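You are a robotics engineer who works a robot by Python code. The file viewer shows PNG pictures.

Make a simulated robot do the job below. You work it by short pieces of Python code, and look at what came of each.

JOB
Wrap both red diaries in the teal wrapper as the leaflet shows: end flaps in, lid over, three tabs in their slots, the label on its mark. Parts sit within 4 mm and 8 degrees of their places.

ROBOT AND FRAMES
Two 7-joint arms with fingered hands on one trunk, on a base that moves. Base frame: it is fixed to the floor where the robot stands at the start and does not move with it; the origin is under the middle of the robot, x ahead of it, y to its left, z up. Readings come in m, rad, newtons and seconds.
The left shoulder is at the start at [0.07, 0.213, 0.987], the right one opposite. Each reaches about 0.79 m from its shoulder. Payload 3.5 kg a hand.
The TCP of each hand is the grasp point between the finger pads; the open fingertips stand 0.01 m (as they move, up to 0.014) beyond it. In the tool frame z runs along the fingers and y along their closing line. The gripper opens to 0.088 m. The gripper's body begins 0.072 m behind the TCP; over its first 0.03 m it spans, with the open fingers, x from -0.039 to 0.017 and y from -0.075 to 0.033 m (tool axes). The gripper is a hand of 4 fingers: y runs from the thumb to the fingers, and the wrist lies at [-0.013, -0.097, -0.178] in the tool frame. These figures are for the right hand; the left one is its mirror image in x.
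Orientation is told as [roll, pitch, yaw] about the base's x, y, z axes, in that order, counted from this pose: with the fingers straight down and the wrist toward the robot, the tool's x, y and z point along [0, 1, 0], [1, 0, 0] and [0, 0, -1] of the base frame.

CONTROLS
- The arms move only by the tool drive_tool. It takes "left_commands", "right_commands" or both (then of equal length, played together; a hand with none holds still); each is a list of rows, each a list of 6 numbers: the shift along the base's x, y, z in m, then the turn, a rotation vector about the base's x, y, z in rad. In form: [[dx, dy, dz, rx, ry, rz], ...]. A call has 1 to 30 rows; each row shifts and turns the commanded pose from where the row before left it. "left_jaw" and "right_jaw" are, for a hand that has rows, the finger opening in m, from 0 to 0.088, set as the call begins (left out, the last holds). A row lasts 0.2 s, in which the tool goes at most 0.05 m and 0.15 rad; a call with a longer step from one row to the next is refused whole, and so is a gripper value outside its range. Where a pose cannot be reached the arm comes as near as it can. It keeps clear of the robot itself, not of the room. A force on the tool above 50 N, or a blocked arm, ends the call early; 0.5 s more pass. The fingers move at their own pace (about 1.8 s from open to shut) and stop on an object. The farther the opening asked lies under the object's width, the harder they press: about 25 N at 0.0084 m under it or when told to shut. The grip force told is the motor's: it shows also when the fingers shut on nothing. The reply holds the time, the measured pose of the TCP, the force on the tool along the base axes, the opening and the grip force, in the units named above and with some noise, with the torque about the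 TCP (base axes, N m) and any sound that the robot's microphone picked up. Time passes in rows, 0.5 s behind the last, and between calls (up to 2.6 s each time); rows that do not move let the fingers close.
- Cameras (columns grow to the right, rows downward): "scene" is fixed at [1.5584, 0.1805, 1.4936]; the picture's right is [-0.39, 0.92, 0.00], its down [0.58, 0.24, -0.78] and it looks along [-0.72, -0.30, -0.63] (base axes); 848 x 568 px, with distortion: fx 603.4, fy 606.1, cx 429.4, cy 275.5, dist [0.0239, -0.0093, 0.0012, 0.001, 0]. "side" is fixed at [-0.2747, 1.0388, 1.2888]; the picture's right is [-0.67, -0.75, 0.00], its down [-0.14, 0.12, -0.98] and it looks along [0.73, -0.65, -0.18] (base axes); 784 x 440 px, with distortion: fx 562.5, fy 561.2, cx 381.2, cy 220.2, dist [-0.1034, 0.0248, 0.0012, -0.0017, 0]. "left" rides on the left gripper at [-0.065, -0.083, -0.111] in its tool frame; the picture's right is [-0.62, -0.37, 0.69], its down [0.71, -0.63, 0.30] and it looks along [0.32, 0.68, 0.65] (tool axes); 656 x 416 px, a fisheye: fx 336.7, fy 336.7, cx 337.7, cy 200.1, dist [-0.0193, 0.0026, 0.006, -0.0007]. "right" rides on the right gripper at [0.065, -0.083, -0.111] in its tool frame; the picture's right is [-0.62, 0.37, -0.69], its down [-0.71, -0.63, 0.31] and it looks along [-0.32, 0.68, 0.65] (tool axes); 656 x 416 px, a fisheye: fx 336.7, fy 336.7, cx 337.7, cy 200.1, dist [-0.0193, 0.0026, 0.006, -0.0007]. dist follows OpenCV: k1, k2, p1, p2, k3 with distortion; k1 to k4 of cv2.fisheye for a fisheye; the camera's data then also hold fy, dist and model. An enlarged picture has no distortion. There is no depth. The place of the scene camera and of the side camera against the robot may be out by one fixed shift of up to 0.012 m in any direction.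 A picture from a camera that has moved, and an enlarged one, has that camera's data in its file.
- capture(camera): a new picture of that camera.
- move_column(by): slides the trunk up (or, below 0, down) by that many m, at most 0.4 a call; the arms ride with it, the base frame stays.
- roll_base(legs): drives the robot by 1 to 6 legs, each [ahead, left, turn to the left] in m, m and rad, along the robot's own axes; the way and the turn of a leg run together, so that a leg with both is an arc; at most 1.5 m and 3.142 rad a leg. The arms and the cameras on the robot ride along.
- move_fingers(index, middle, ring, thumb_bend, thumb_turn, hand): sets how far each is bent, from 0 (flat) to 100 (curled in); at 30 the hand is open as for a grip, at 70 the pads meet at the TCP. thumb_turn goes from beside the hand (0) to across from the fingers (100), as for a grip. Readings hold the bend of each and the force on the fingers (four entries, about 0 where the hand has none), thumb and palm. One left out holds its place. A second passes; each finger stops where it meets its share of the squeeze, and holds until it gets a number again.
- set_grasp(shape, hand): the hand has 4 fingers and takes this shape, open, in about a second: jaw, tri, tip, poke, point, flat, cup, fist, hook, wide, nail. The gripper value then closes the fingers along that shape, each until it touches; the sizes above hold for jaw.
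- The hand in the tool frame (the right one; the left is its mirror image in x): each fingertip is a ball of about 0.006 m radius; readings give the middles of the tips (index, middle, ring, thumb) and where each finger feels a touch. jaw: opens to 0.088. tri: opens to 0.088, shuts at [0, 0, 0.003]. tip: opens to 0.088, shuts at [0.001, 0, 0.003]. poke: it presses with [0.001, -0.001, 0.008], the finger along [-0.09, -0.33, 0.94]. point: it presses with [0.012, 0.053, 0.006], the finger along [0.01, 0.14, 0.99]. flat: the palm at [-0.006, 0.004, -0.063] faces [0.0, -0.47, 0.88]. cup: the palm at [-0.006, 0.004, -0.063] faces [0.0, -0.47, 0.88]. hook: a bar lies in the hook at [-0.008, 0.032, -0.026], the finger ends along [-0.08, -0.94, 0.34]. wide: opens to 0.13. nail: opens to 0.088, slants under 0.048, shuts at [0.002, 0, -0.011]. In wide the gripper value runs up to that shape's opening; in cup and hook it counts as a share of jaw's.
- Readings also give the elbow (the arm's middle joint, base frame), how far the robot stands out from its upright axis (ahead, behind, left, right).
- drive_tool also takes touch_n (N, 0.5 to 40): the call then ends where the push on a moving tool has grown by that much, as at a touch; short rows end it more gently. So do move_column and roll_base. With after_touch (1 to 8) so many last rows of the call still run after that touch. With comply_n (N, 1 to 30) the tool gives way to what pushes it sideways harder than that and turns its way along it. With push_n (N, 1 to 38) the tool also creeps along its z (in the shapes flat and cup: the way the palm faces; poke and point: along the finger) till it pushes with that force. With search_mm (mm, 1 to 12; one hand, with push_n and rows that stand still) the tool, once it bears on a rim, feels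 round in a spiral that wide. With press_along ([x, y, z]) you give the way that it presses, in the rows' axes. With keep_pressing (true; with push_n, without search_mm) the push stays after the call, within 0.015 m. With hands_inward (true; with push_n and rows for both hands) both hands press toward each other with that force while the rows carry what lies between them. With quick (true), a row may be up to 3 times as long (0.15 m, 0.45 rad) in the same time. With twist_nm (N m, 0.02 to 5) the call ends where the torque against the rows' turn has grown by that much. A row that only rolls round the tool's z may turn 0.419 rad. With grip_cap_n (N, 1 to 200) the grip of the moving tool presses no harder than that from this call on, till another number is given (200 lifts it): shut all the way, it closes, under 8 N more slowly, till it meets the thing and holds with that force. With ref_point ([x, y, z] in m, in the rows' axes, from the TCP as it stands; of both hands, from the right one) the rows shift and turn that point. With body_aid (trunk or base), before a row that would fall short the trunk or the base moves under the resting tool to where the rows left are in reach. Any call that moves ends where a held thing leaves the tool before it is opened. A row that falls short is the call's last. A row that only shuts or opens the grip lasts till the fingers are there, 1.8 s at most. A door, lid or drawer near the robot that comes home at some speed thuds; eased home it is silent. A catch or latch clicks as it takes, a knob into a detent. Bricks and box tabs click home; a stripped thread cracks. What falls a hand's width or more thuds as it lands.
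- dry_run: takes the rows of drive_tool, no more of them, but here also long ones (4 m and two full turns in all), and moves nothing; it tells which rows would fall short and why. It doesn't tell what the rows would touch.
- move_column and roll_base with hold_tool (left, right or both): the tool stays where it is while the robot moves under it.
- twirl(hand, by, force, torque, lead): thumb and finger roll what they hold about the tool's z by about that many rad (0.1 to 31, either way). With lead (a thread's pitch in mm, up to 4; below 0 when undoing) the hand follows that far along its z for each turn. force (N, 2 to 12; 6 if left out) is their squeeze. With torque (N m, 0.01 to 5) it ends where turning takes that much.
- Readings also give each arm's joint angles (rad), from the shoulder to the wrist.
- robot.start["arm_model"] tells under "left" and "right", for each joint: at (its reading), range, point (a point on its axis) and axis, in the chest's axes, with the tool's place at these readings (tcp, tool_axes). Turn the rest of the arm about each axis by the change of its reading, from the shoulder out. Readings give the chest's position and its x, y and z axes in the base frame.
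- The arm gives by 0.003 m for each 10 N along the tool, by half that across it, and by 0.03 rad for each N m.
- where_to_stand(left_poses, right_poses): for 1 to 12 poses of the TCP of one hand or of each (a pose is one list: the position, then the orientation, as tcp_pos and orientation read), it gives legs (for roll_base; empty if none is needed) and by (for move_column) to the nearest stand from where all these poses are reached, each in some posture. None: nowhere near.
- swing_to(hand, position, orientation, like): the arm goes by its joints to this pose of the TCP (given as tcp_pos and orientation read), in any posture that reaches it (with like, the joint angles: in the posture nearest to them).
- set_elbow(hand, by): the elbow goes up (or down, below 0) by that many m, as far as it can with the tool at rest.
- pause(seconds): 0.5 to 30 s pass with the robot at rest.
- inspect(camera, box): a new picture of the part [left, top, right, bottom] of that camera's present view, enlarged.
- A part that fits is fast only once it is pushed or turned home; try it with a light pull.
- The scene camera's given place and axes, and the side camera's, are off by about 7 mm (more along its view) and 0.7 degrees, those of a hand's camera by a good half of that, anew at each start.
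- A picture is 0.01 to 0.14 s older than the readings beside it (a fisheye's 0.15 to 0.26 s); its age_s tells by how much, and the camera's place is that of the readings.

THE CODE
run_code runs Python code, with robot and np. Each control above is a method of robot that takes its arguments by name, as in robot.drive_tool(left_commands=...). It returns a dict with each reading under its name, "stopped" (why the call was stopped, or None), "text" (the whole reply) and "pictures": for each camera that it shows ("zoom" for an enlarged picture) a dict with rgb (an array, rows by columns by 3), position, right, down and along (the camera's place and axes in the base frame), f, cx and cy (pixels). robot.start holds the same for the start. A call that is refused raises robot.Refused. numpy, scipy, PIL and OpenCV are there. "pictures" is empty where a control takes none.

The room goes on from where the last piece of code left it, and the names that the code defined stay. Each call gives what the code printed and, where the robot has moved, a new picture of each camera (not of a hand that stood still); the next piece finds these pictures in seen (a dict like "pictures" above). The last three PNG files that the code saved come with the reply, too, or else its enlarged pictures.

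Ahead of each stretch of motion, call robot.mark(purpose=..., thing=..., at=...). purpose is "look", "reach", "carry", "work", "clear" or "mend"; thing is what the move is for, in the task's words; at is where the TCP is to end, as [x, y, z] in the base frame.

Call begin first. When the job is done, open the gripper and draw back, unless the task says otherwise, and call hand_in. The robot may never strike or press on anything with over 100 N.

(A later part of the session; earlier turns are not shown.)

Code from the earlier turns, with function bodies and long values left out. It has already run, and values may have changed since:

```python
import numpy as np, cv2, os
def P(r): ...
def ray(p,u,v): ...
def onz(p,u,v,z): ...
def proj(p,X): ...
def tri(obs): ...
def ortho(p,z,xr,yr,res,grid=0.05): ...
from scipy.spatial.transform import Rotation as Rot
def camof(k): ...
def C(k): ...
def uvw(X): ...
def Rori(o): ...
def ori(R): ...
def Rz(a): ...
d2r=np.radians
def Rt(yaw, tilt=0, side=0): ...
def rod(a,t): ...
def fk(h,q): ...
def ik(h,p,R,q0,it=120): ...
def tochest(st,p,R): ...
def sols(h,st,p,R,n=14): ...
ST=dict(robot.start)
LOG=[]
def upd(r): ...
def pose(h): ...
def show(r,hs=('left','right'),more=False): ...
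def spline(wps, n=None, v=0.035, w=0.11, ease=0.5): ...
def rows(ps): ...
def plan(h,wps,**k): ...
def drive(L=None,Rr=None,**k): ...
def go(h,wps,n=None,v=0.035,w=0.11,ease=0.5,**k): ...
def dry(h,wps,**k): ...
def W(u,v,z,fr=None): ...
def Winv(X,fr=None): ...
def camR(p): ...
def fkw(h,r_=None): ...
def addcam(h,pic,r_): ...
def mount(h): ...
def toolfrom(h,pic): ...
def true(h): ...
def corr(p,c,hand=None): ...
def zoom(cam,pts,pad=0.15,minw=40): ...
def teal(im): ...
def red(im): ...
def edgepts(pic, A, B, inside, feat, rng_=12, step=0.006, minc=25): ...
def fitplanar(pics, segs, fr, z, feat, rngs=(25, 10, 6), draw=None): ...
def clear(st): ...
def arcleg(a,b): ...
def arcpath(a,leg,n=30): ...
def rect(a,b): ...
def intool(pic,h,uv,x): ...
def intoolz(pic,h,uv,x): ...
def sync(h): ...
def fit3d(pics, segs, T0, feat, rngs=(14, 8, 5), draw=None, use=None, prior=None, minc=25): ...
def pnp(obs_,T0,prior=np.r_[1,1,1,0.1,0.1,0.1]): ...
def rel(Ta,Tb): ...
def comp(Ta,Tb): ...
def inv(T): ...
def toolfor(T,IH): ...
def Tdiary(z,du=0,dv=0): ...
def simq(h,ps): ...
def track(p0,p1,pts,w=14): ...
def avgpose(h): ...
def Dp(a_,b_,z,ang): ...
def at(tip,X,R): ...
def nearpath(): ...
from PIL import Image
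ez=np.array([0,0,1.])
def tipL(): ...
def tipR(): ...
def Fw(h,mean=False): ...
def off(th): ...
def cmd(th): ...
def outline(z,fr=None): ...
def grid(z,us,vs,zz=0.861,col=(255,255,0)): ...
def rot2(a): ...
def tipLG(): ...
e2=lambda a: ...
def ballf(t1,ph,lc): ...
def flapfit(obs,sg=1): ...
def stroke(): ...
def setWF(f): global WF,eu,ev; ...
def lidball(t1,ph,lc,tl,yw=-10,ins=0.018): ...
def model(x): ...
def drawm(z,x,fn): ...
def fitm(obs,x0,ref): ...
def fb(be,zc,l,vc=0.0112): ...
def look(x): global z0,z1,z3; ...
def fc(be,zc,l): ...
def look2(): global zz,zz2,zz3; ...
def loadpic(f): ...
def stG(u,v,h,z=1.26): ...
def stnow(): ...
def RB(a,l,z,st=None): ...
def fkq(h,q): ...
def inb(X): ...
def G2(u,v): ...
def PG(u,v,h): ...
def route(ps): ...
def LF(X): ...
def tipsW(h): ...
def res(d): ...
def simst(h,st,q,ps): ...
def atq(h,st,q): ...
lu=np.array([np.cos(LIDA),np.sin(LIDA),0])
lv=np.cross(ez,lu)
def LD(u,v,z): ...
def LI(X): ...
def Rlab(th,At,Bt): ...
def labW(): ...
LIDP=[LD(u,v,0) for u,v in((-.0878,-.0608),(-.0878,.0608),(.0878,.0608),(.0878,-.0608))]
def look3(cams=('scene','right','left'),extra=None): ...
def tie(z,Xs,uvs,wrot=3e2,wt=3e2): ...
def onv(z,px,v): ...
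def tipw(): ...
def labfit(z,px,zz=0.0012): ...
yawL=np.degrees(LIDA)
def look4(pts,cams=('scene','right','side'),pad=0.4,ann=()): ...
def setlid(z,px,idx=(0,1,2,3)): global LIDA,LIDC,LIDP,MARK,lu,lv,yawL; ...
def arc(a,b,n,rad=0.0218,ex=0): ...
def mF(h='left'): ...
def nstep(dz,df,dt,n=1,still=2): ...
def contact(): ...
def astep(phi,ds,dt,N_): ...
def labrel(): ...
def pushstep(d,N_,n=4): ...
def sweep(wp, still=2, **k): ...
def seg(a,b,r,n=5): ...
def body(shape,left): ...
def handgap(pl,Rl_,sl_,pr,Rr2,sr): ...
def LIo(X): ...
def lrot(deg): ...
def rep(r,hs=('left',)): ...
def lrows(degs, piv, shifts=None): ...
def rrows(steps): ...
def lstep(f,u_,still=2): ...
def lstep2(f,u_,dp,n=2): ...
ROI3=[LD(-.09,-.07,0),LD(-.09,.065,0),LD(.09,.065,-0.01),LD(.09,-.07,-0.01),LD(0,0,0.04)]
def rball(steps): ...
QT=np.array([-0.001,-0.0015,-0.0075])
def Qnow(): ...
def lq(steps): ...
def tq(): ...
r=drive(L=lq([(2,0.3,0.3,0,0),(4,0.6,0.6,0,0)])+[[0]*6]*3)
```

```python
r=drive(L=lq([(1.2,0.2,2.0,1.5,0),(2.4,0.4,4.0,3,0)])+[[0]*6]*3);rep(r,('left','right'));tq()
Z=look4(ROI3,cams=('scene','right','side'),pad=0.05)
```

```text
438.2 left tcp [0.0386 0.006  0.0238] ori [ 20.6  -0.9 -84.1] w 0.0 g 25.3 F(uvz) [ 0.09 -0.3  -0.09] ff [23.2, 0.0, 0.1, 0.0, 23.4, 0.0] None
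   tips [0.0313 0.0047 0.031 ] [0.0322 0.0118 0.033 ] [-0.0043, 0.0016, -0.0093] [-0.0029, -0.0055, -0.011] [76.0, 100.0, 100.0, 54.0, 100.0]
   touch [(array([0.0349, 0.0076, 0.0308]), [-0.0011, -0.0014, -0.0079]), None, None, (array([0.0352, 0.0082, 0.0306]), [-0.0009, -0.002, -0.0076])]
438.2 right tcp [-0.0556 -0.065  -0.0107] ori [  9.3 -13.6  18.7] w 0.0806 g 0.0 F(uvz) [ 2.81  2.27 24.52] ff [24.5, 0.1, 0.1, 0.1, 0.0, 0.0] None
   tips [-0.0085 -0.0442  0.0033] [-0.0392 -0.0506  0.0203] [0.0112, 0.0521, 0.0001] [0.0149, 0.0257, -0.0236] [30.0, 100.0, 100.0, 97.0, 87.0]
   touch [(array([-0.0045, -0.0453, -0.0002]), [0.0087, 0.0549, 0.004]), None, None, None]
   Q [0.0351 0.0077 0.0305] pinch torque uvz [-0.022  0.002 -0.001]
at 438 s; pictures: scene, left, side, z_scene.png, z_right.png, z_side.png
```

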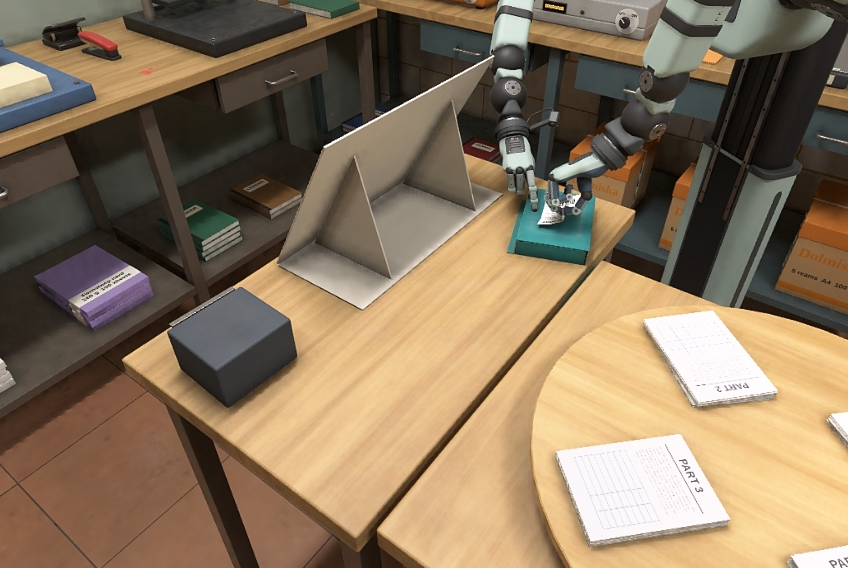

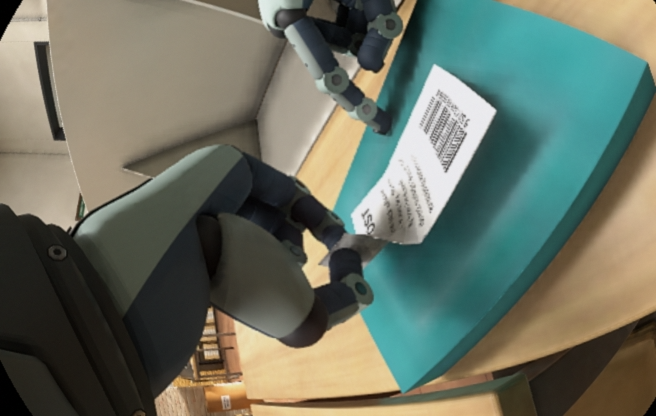

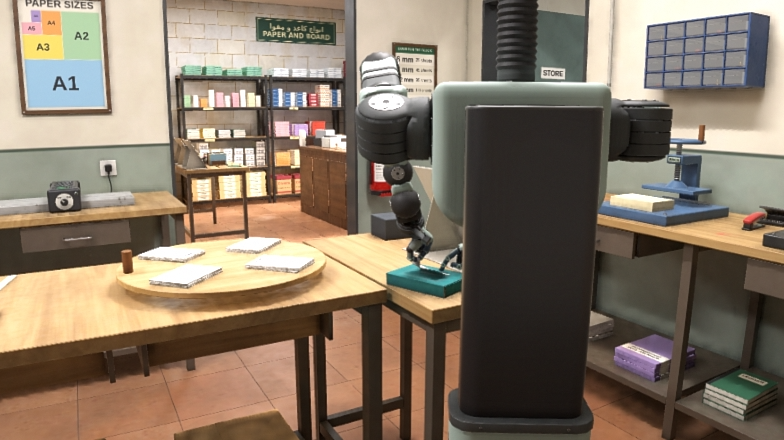

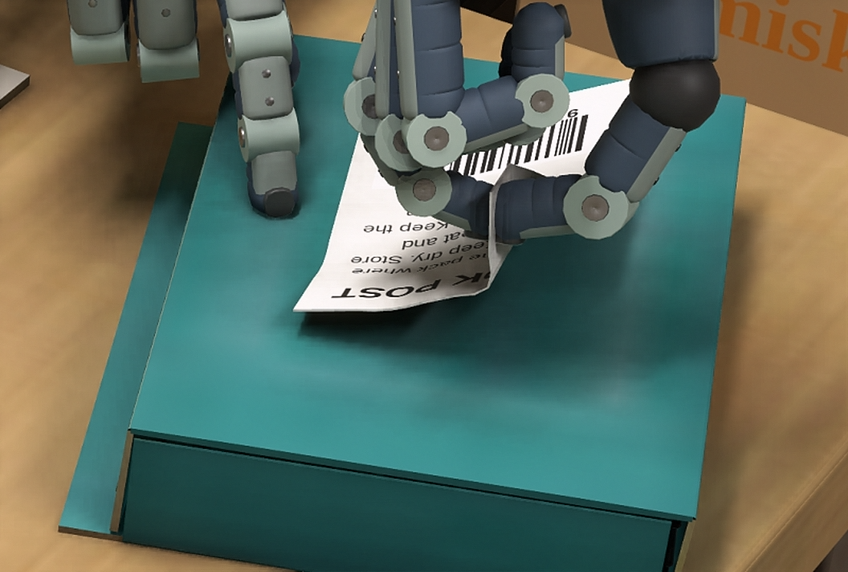

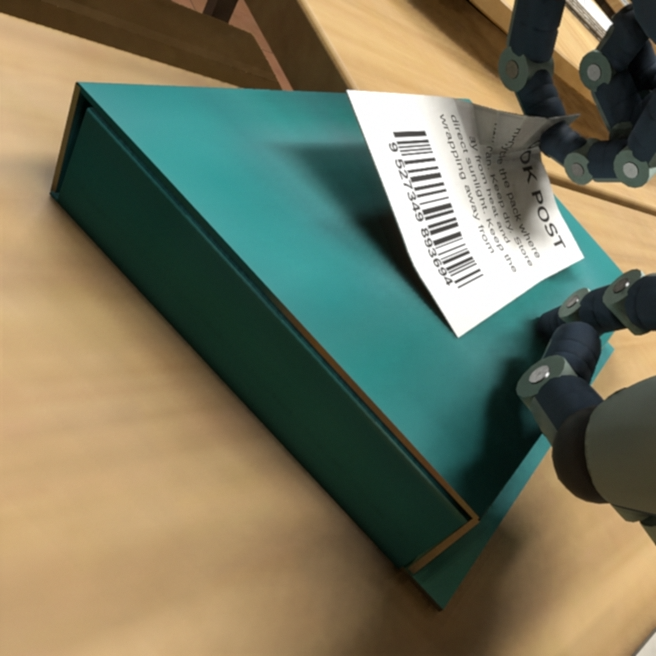

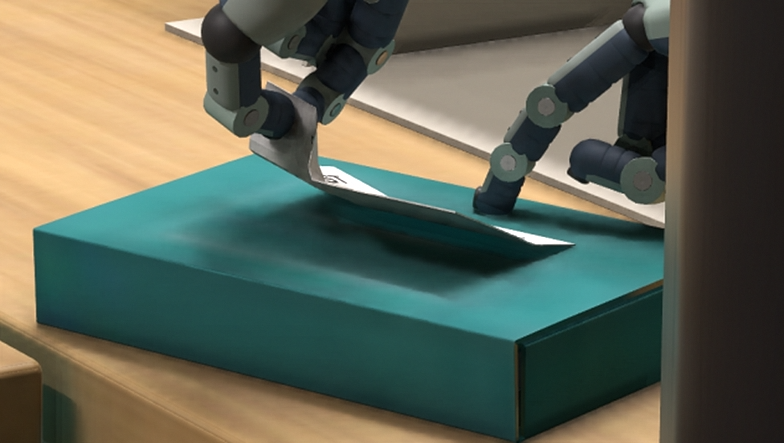

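```python
LB=[LD(-.06,-.04,0),LD(-.06,.04,0.03),LD(.055,.03,0.045),LD(.055,-.04,0)]
ZS=zoom('scene',ROI3,0.05);ZR=zoom('right',ROI3,0.05);ZD=zoom('side',ROI3,0.05)
def up2(z,f,box=None):
    im=Image.fromarray(z['rgb'])
    if box:im=im.crop(box)
    im.resize((im.width*2,im.height*2),Image.LANCZOS).save(f)
up2(ZS,'a.png');up2(ZR,'b.png');up2(ZD,'c.png')
for z_ in(ZS,ZR,ZD):print((proj(z_,LIDP)*2).round(0).tolist())
```

```text
[[496.0, 58.0], [1503.0, 198.0], [1395.0, 1037.0], [261.0, 858.0]]
[[944.0, 1041.0], [127.0, 141.0], [933.0, 194.0], [1277.0, 590.0]]
[[1485.0, 490.0], [1019.0, 678.0], [61.0, 452.0], [549.0, 292.0]]
at 438 s; pictures: a.png, b.png, c.png
```

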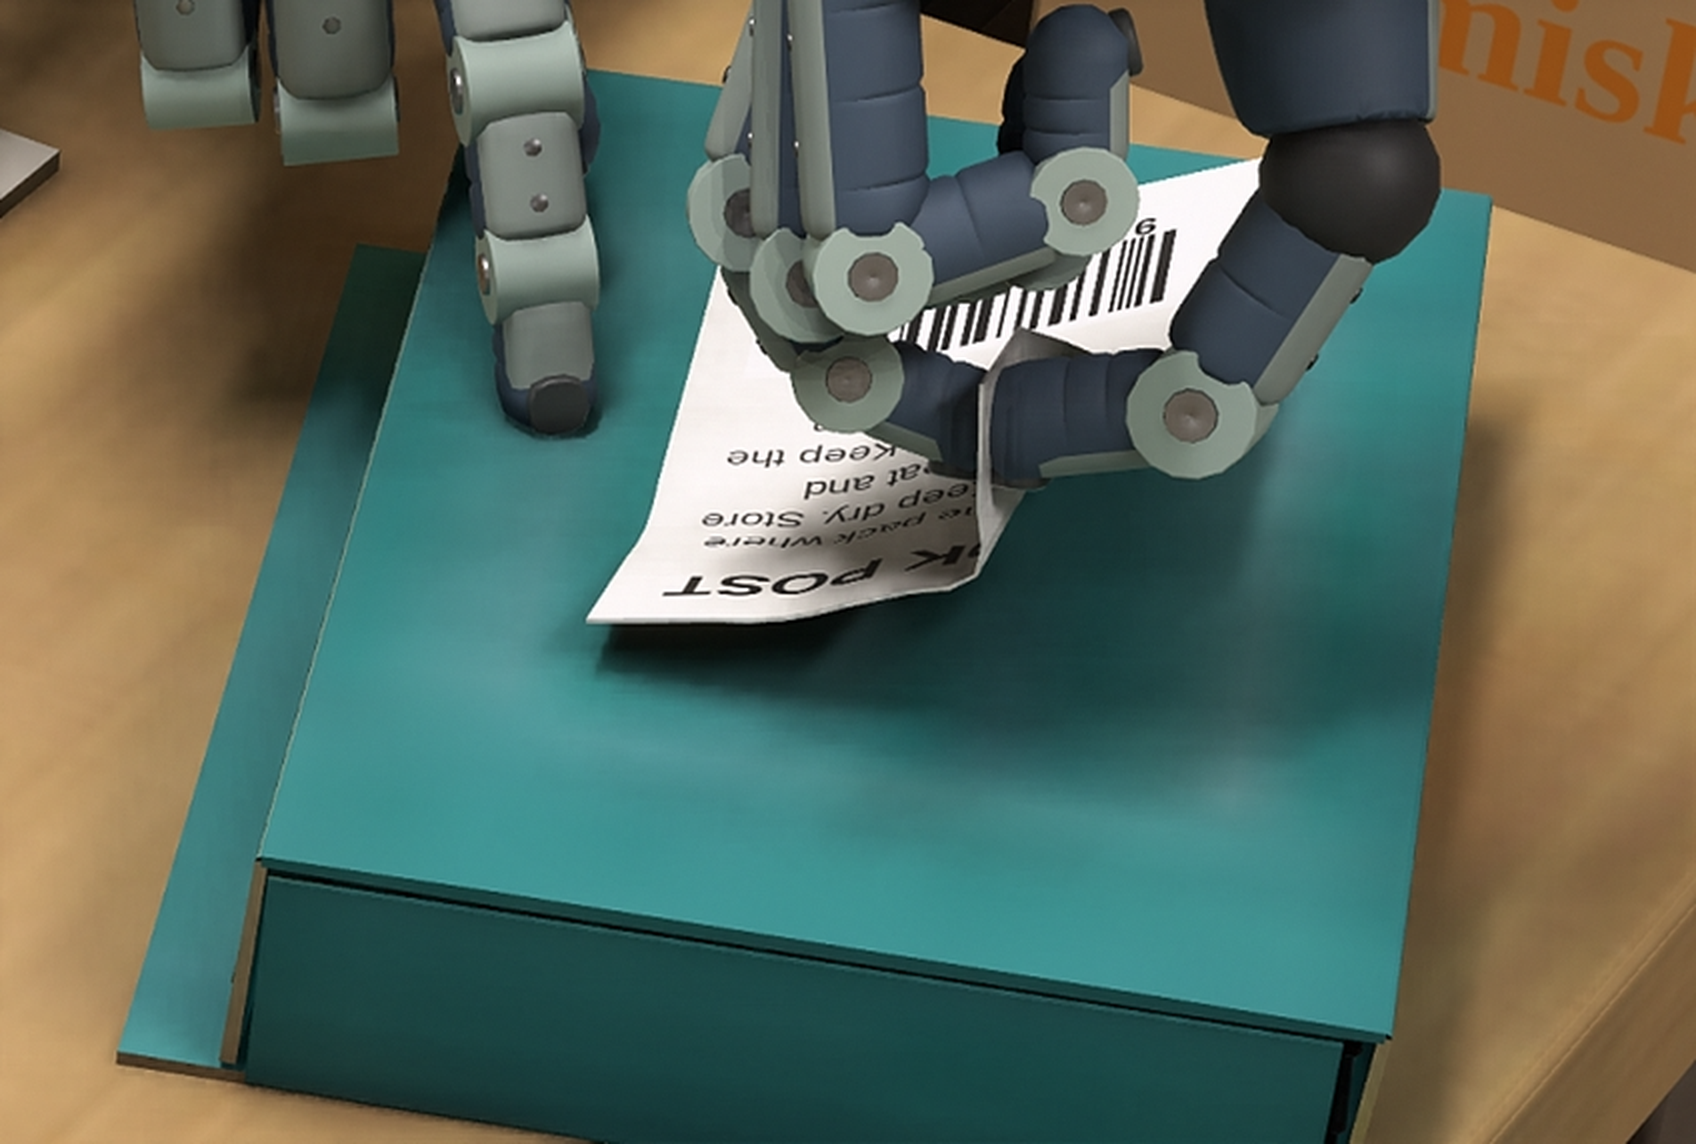

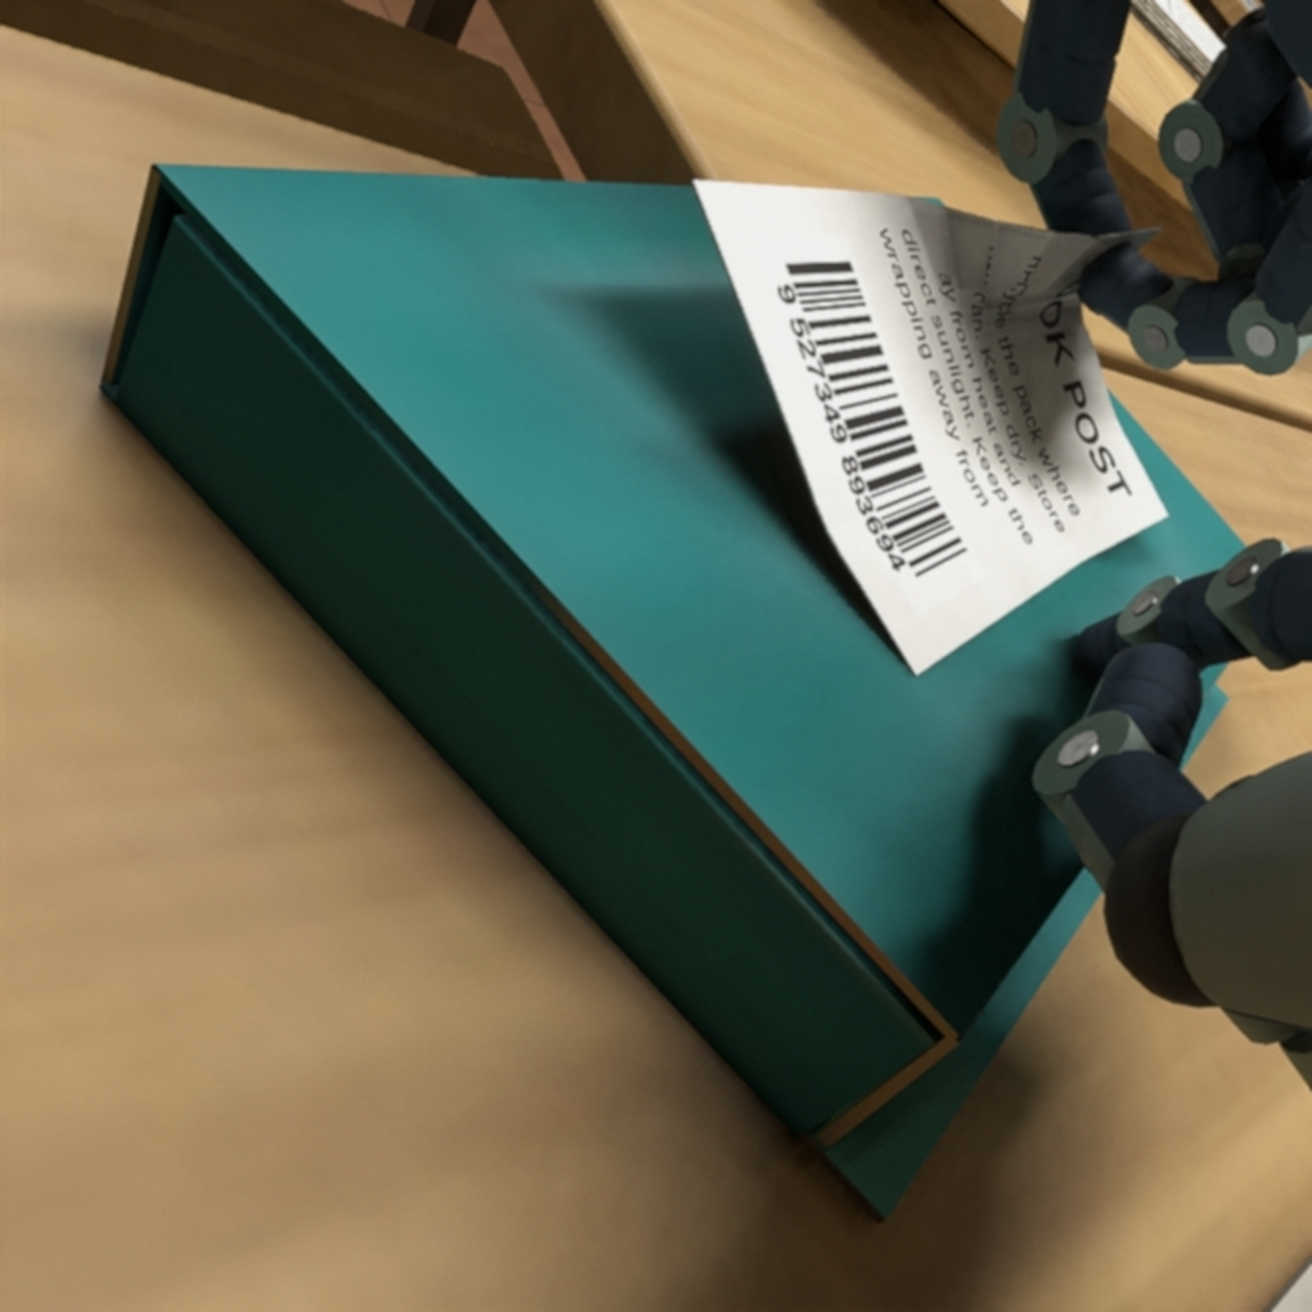

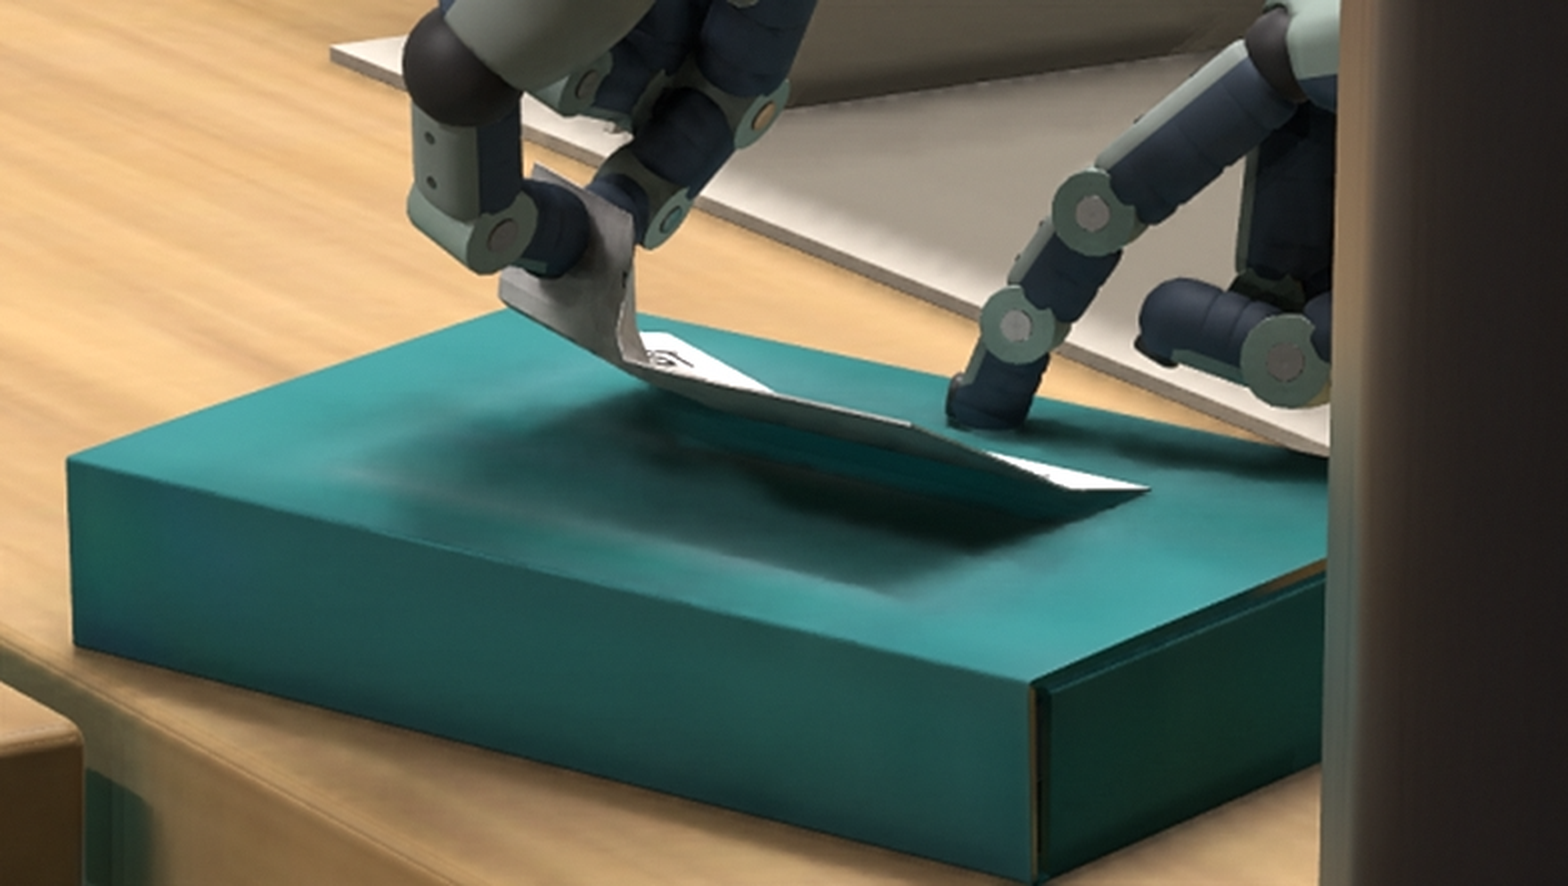

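```python
h2=lambda *q:[(a/2-0.25,b/2-0.25) for a,b in q]
setlid(ZS,h2((1491,195),(1393,1037),(258,858)),idx=(1,2,3))
tR=tie(ZR,[LIDP[0],LIDP[1],LIDP[2]],h2((958,1040),(156,165),(939,198)))
tD=tie(ZD,[LIDP[1],LIDP[2]],h2((1033,682),(67,459)))
def T3(*obs):
    X,e=tri([(z_,)+h2(q)[0] for z_,q in obs]);return LI(X).round(4),e
print('far-v',T3((ZS,(586,621)),(tR,(1168,516)),(tD,(672,333))))
print('near-v',T3((tR,(917,675)),(tD,(1151,488))))
print('near+v',T3((tR,(693,180)),(tD,(911,424))))
print('Ptop',T3((tR,(1160,229)),(tD,(534,163))),T3((ZS,(982,388)),(tR,(1160,229)),(tD,(534,163))))
print('fold',T3((ZS,(972,589)),(tD,(498,297))))
print('fold near part',T3((ZS,(1030,492)),(tD,(600,355))))
print('Q',Qnow(),yawL)
```

```text
lid moved [ 0.0002 -0.0008] 0.29 res 0.0002
tie [-0.0016 -0.0004  0.0017  0.0015  0.0065  0.0009] [ 0.   0.1  0.1 -0.2 -0.3  0.1]
tie [ 0.0019 -0.0003 -0.0003  0.001  -0.0019 -0.0009] [-0.4 -0.   0.4  0. ]
far-v (array([ 0.043 , -0.0315,  0.0077]), [0.0004, 0.0005, 0.0005])
near-v (array([-0.0496, -0.0267,  0.0012]), [0.0002, 0.0002])
near+v (array([-0.0486,  0.0348,  0.0245]), [0.0, 0.0])
Ptop (array([0.0401, 0.0076, 0.0433]), [0.0002, 0.0002]) (array([0.0404, 0.0073, 0.0432]), [0.0004, 0.0004, 0.0002])
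fold (array([0.0461, 0.0091, 0.0214]), [0.0006, 0.0006])
fold near part (array([0.0221, 0.014 , 0.0184]), [0.0006, 0.0006])
Q [0.03498207 0.00830885 0.03047453] 7.567653553599971
at 438 s; pictures: none, as the robot has not moved
```

```python
def lq2(steps):
    # cumulative (du,dv,dz mm in the lid frame, roll deg, pitch deg, yaw deg) about the pinch point
    R0=pose('left')[1];ps=[(np.zeros(3),R0)]
    for a_,b_,c_,ro,pi_,ya in steps:
        R=Rz(d2r(ya))@Rot.from_rotvec(-lv*d2r(ro)).as_matrix()@Rot.from_rotvec(lu*d2r(pi_)).as_matrix()@R0
        ps.append((1e-3*(a_*lu+b_*lv+c_*ez)-(R-R0)@QT,R))
    return rows(ps)
tot=np.array([4.0,1.8,-11.5,-13,0,7.0])
robot.mark(purpose='mend',thing='label',at=LD(0.040,0.008,0.005).tolist())
r=drive(L=lq2([tot*np.array([a,a,b,a,a,a]) for a,b in((0.2,0.08),(0.5,0.28),(0.8,0.58),(0.96,0.85),(1,1))])+[[0]*6]*2,grip_cap_n=18);rep(r,('left',));tq()
ZS=zoom('scene',ROI3,0.05);ZR=zoom('right',ROI3,0.05);ZD=zoom('side',ROI3,0.05)
up2(ZS,'a.png');up2(ZR,'b.png');up2(ZD,'c.png')
```

```text
440.0 left tcp [0.0426 0.0092 0.0109] ori [  7.7  -1.4 -76.8] w 0.0 g 17.8 F(uvz) [0.19 0.1  0.3 ] ff [17.4, 0.0, 0.0, 0.0, 17.8, 0.0] None
   tips [0.0373 0.0073 0.0196] [0.0396 0.0155 0.023 ] [-0.0043, 0.0016, -0.0093] [-0.0007, -0.0063, -0.0124] [76.0, 100.0, 100.0, 54.0, 100.0]
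   touch [(array([0.0394, 0.0114, 0.0188]), [-0.0019, -0.0023, -0.0083]), None, None, (array([0.0398, 0.0109, 0.0182]), [-0.0016, -0.0018, -0.0076])]
   Q [0.0405 0.0107 0.0182] pinch torque uvz [-0.008  0.009 -0.01 ]
at 440 s; pictures: scene, left, side, a.png, b.png, c.png
```

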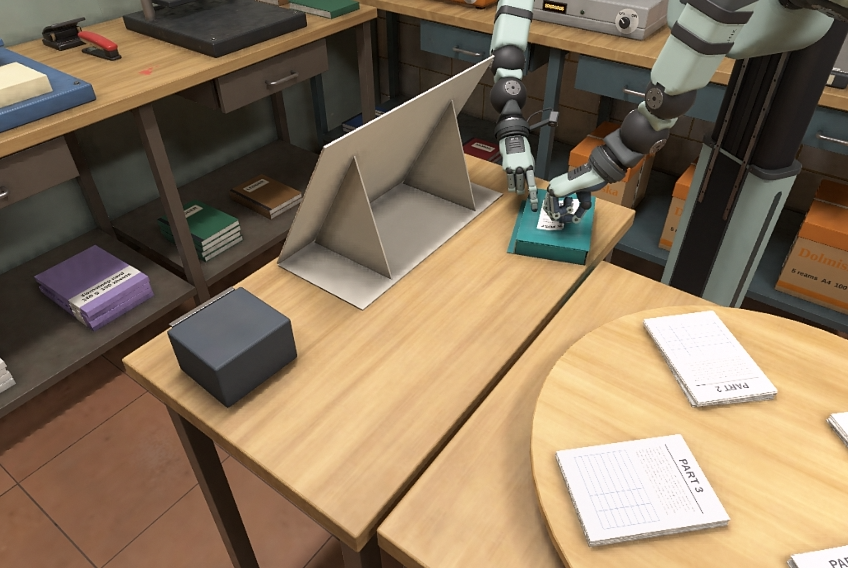

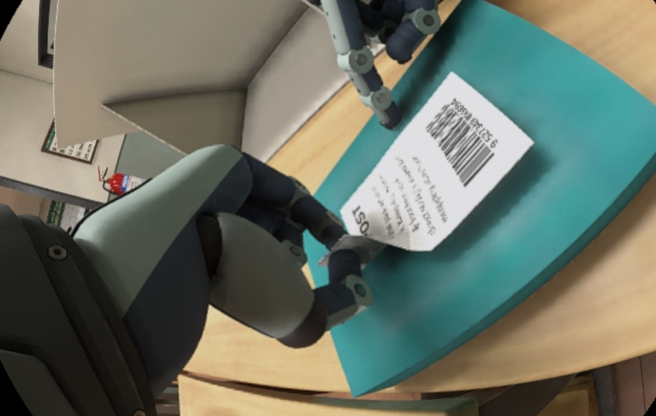

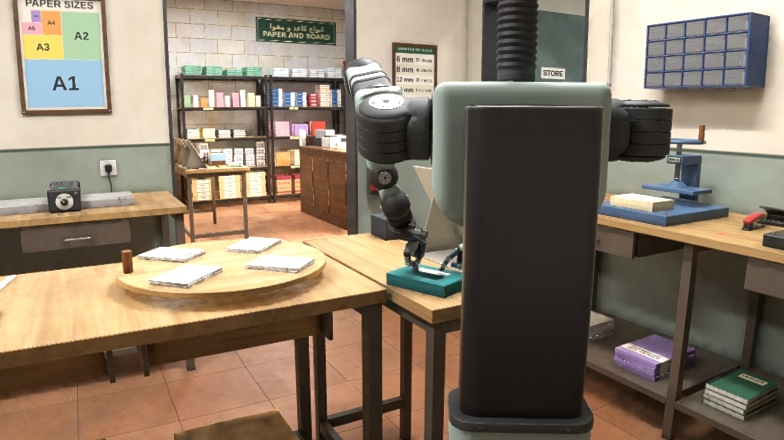

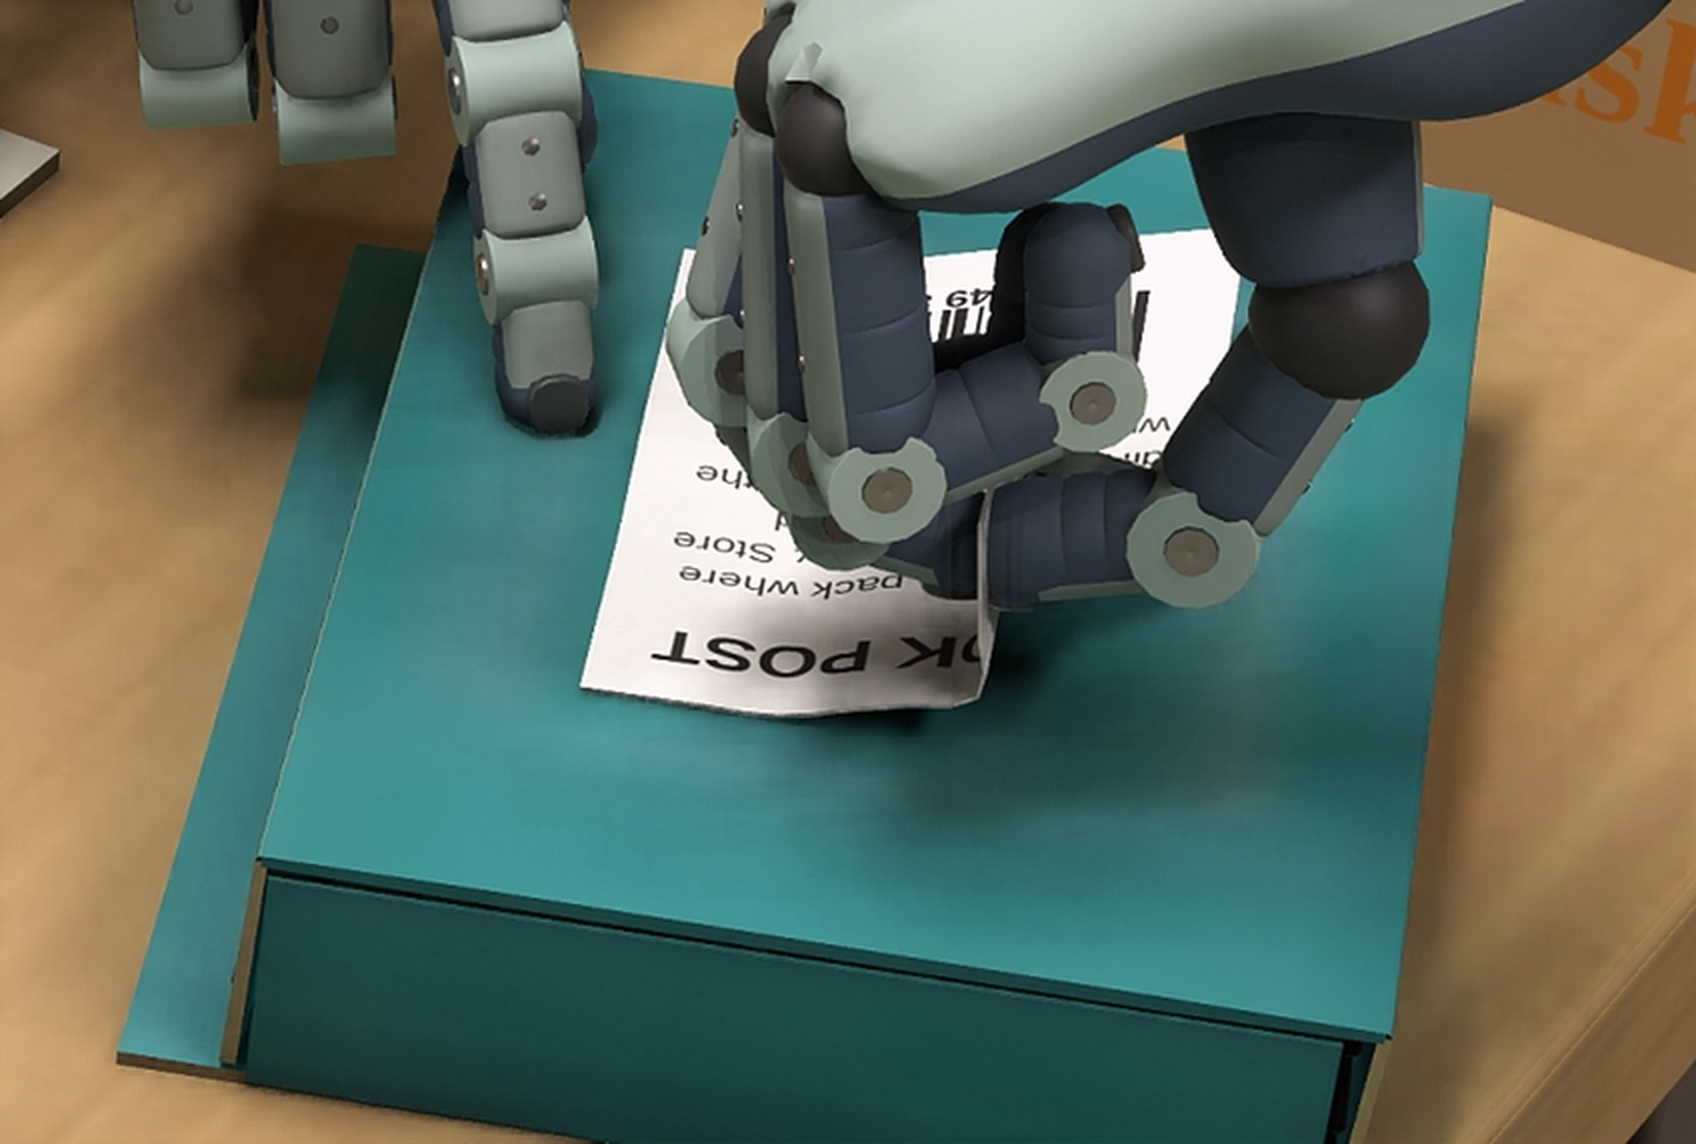

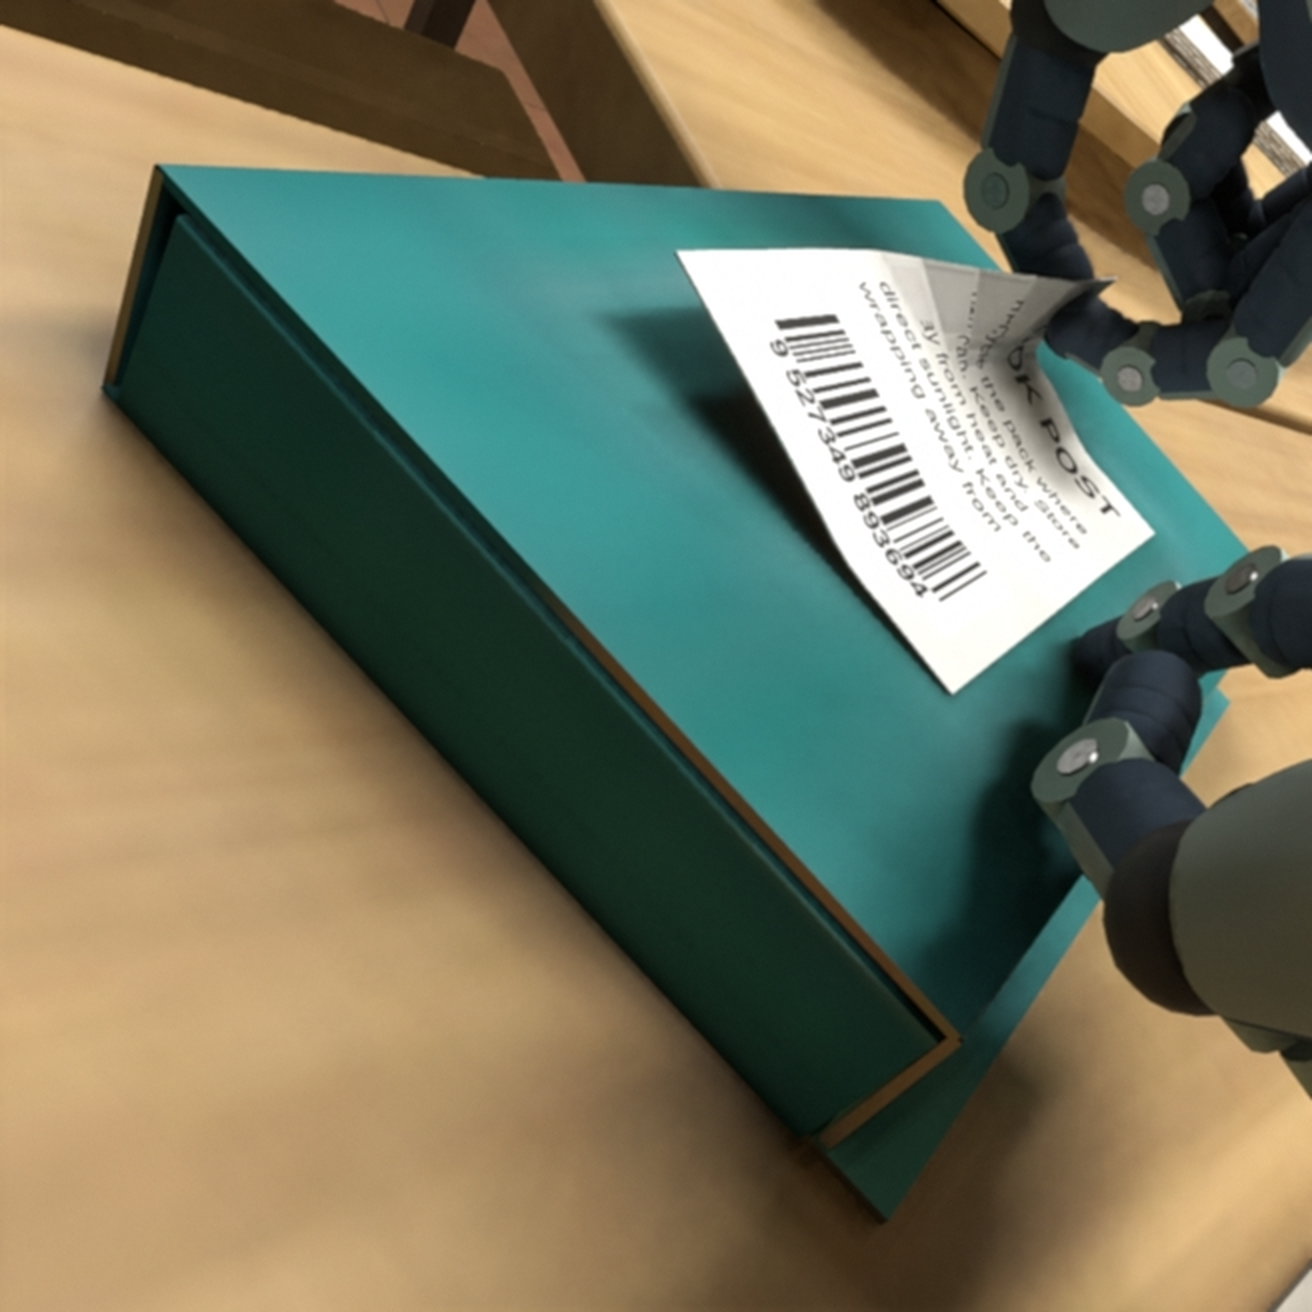

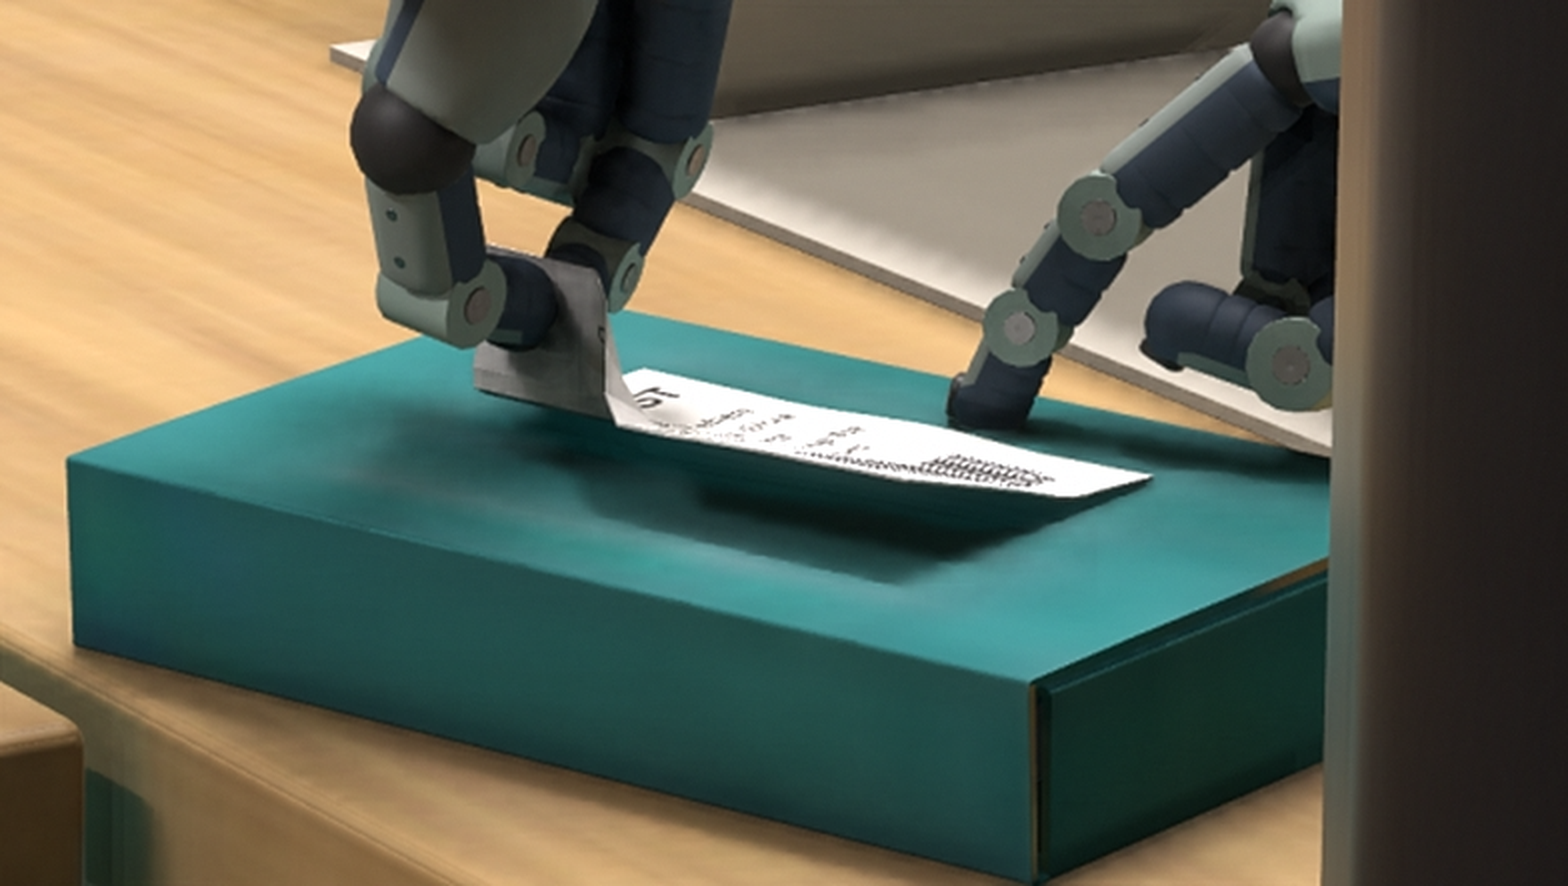

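```python
tR=tie(ZR,[LIDP[0],LIDP[1],LIDP[2]],h2((959,1040),(158,165),(939,200)))
tD=tie(ZD,[LIDP[1],LIDP[2]],h2((1033,682),(67,459)))
print('far-v',T3((ZS,(580,686)),(tR,(1154,532)),(tD,(642,368))),LI(onz(ZS,*h2((580,686))[0],0.8932)).round(4))
print('near-v',T3((ZS,(683,250)),(tR,(952,693)),(tD,(1153,476))),LI(onz(ZS,*h2((683,250))[0],0.8932)).round(4))
print('near+v',T3((tR,(677,251)),(tD,(905,479))))
print('fold',T3((ZS,(977,704)),(tD,(475,392))))
print('Ptop',T3((tR,(1116,278)),(tD,(480,244))))
```

```text
tie [-0.0018 -0.0004  0.0018  0.0009  0.0064  0.0003] [ 0.1  0.1  0.1 -0.2 -0.2  0.1]
tie [ 0.0019 -0.0003 -0.0003  0.001  -0.0019 -0.0009] [-0.4 -0.   0.4  0. ]
far-v (array([ 0.0478, -0.031 ,  0.0017]), [0.0002, 0.0002, 0.0001]) [ 0.0467 -0.0312  0.001 ]
near-v (array([-0.0469, -0.0314,  0.0016]), [0.0002, 0.0002, 0.0001]) [-0.048  -0.0316  0.001 ]
near+v (array([-0.0466,  0.033 ,  0.0154]), [0.0002, 0.0002])
fold (array([0.0477, 0.012 , 0.0072]), [0.0, 0.0])
Ptop (array([0.0486, 0.0098, 0.0296]), [0.0002, 0.0002])
at 440 s; pictures: none, as the robot has not moved
```

```python
robot.mark(purpose='mend',thing='label',at=LD(0.042,0.009,0.0045).tolist())
r=drive(L=lq2([(-0.1,-0.2,-2.4,0,0,0),(-0.2,-0.4,-4.6,0,0,0),(-0.3,-0.5,-6.0,0,0,0),(-0.3,-0.5,-6.8,0,0,0)])+[[0]*6]*2);rep(r,('left',));tq()
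ZS=zoom('scene',ROI3,0.05);ZR=zoom('right',ROI3,0.05);ZD=zoom('side',ROI3,0.05)
up2(ZS,'a.png');up2(ZR,'b.png');up2(ZD,'c.png')
```

```text
441.5 left tcp [0.0412 0.0076 0.0041] ori [  7.7  -1.4 -76.8] w 0.0 g 18.3 F(uvz) [ 0.12 -0.21 -0.19] ff [16.8, 0.0, 0.0, 0.0, 16.9, 0.1] None
   tips [0.0358 0.0057 0.0127] [0.0382 0.0139 0.0161] [-0.0043, 0.0016, -0.0093] [-0.0007, -0.0063, -0.0124] [76.0, 100.0, 100.0, 54.0, 100.0]
   touch [(array([0.0381, 0.0101, 0.0115]), [-0.0018, -0.0026, -0.0078]), None, None, (array([0.038 , 0.0101, 0.0115]), [-0.0019, -0.0026, -0.0078])]
   Q [0.039  0.0091 0.0113] pinch torque uvz [-0.011  0.001 -0.   ]
at 442 s; pictures: scene, right, left, side, a.png, b.png, c.png
```

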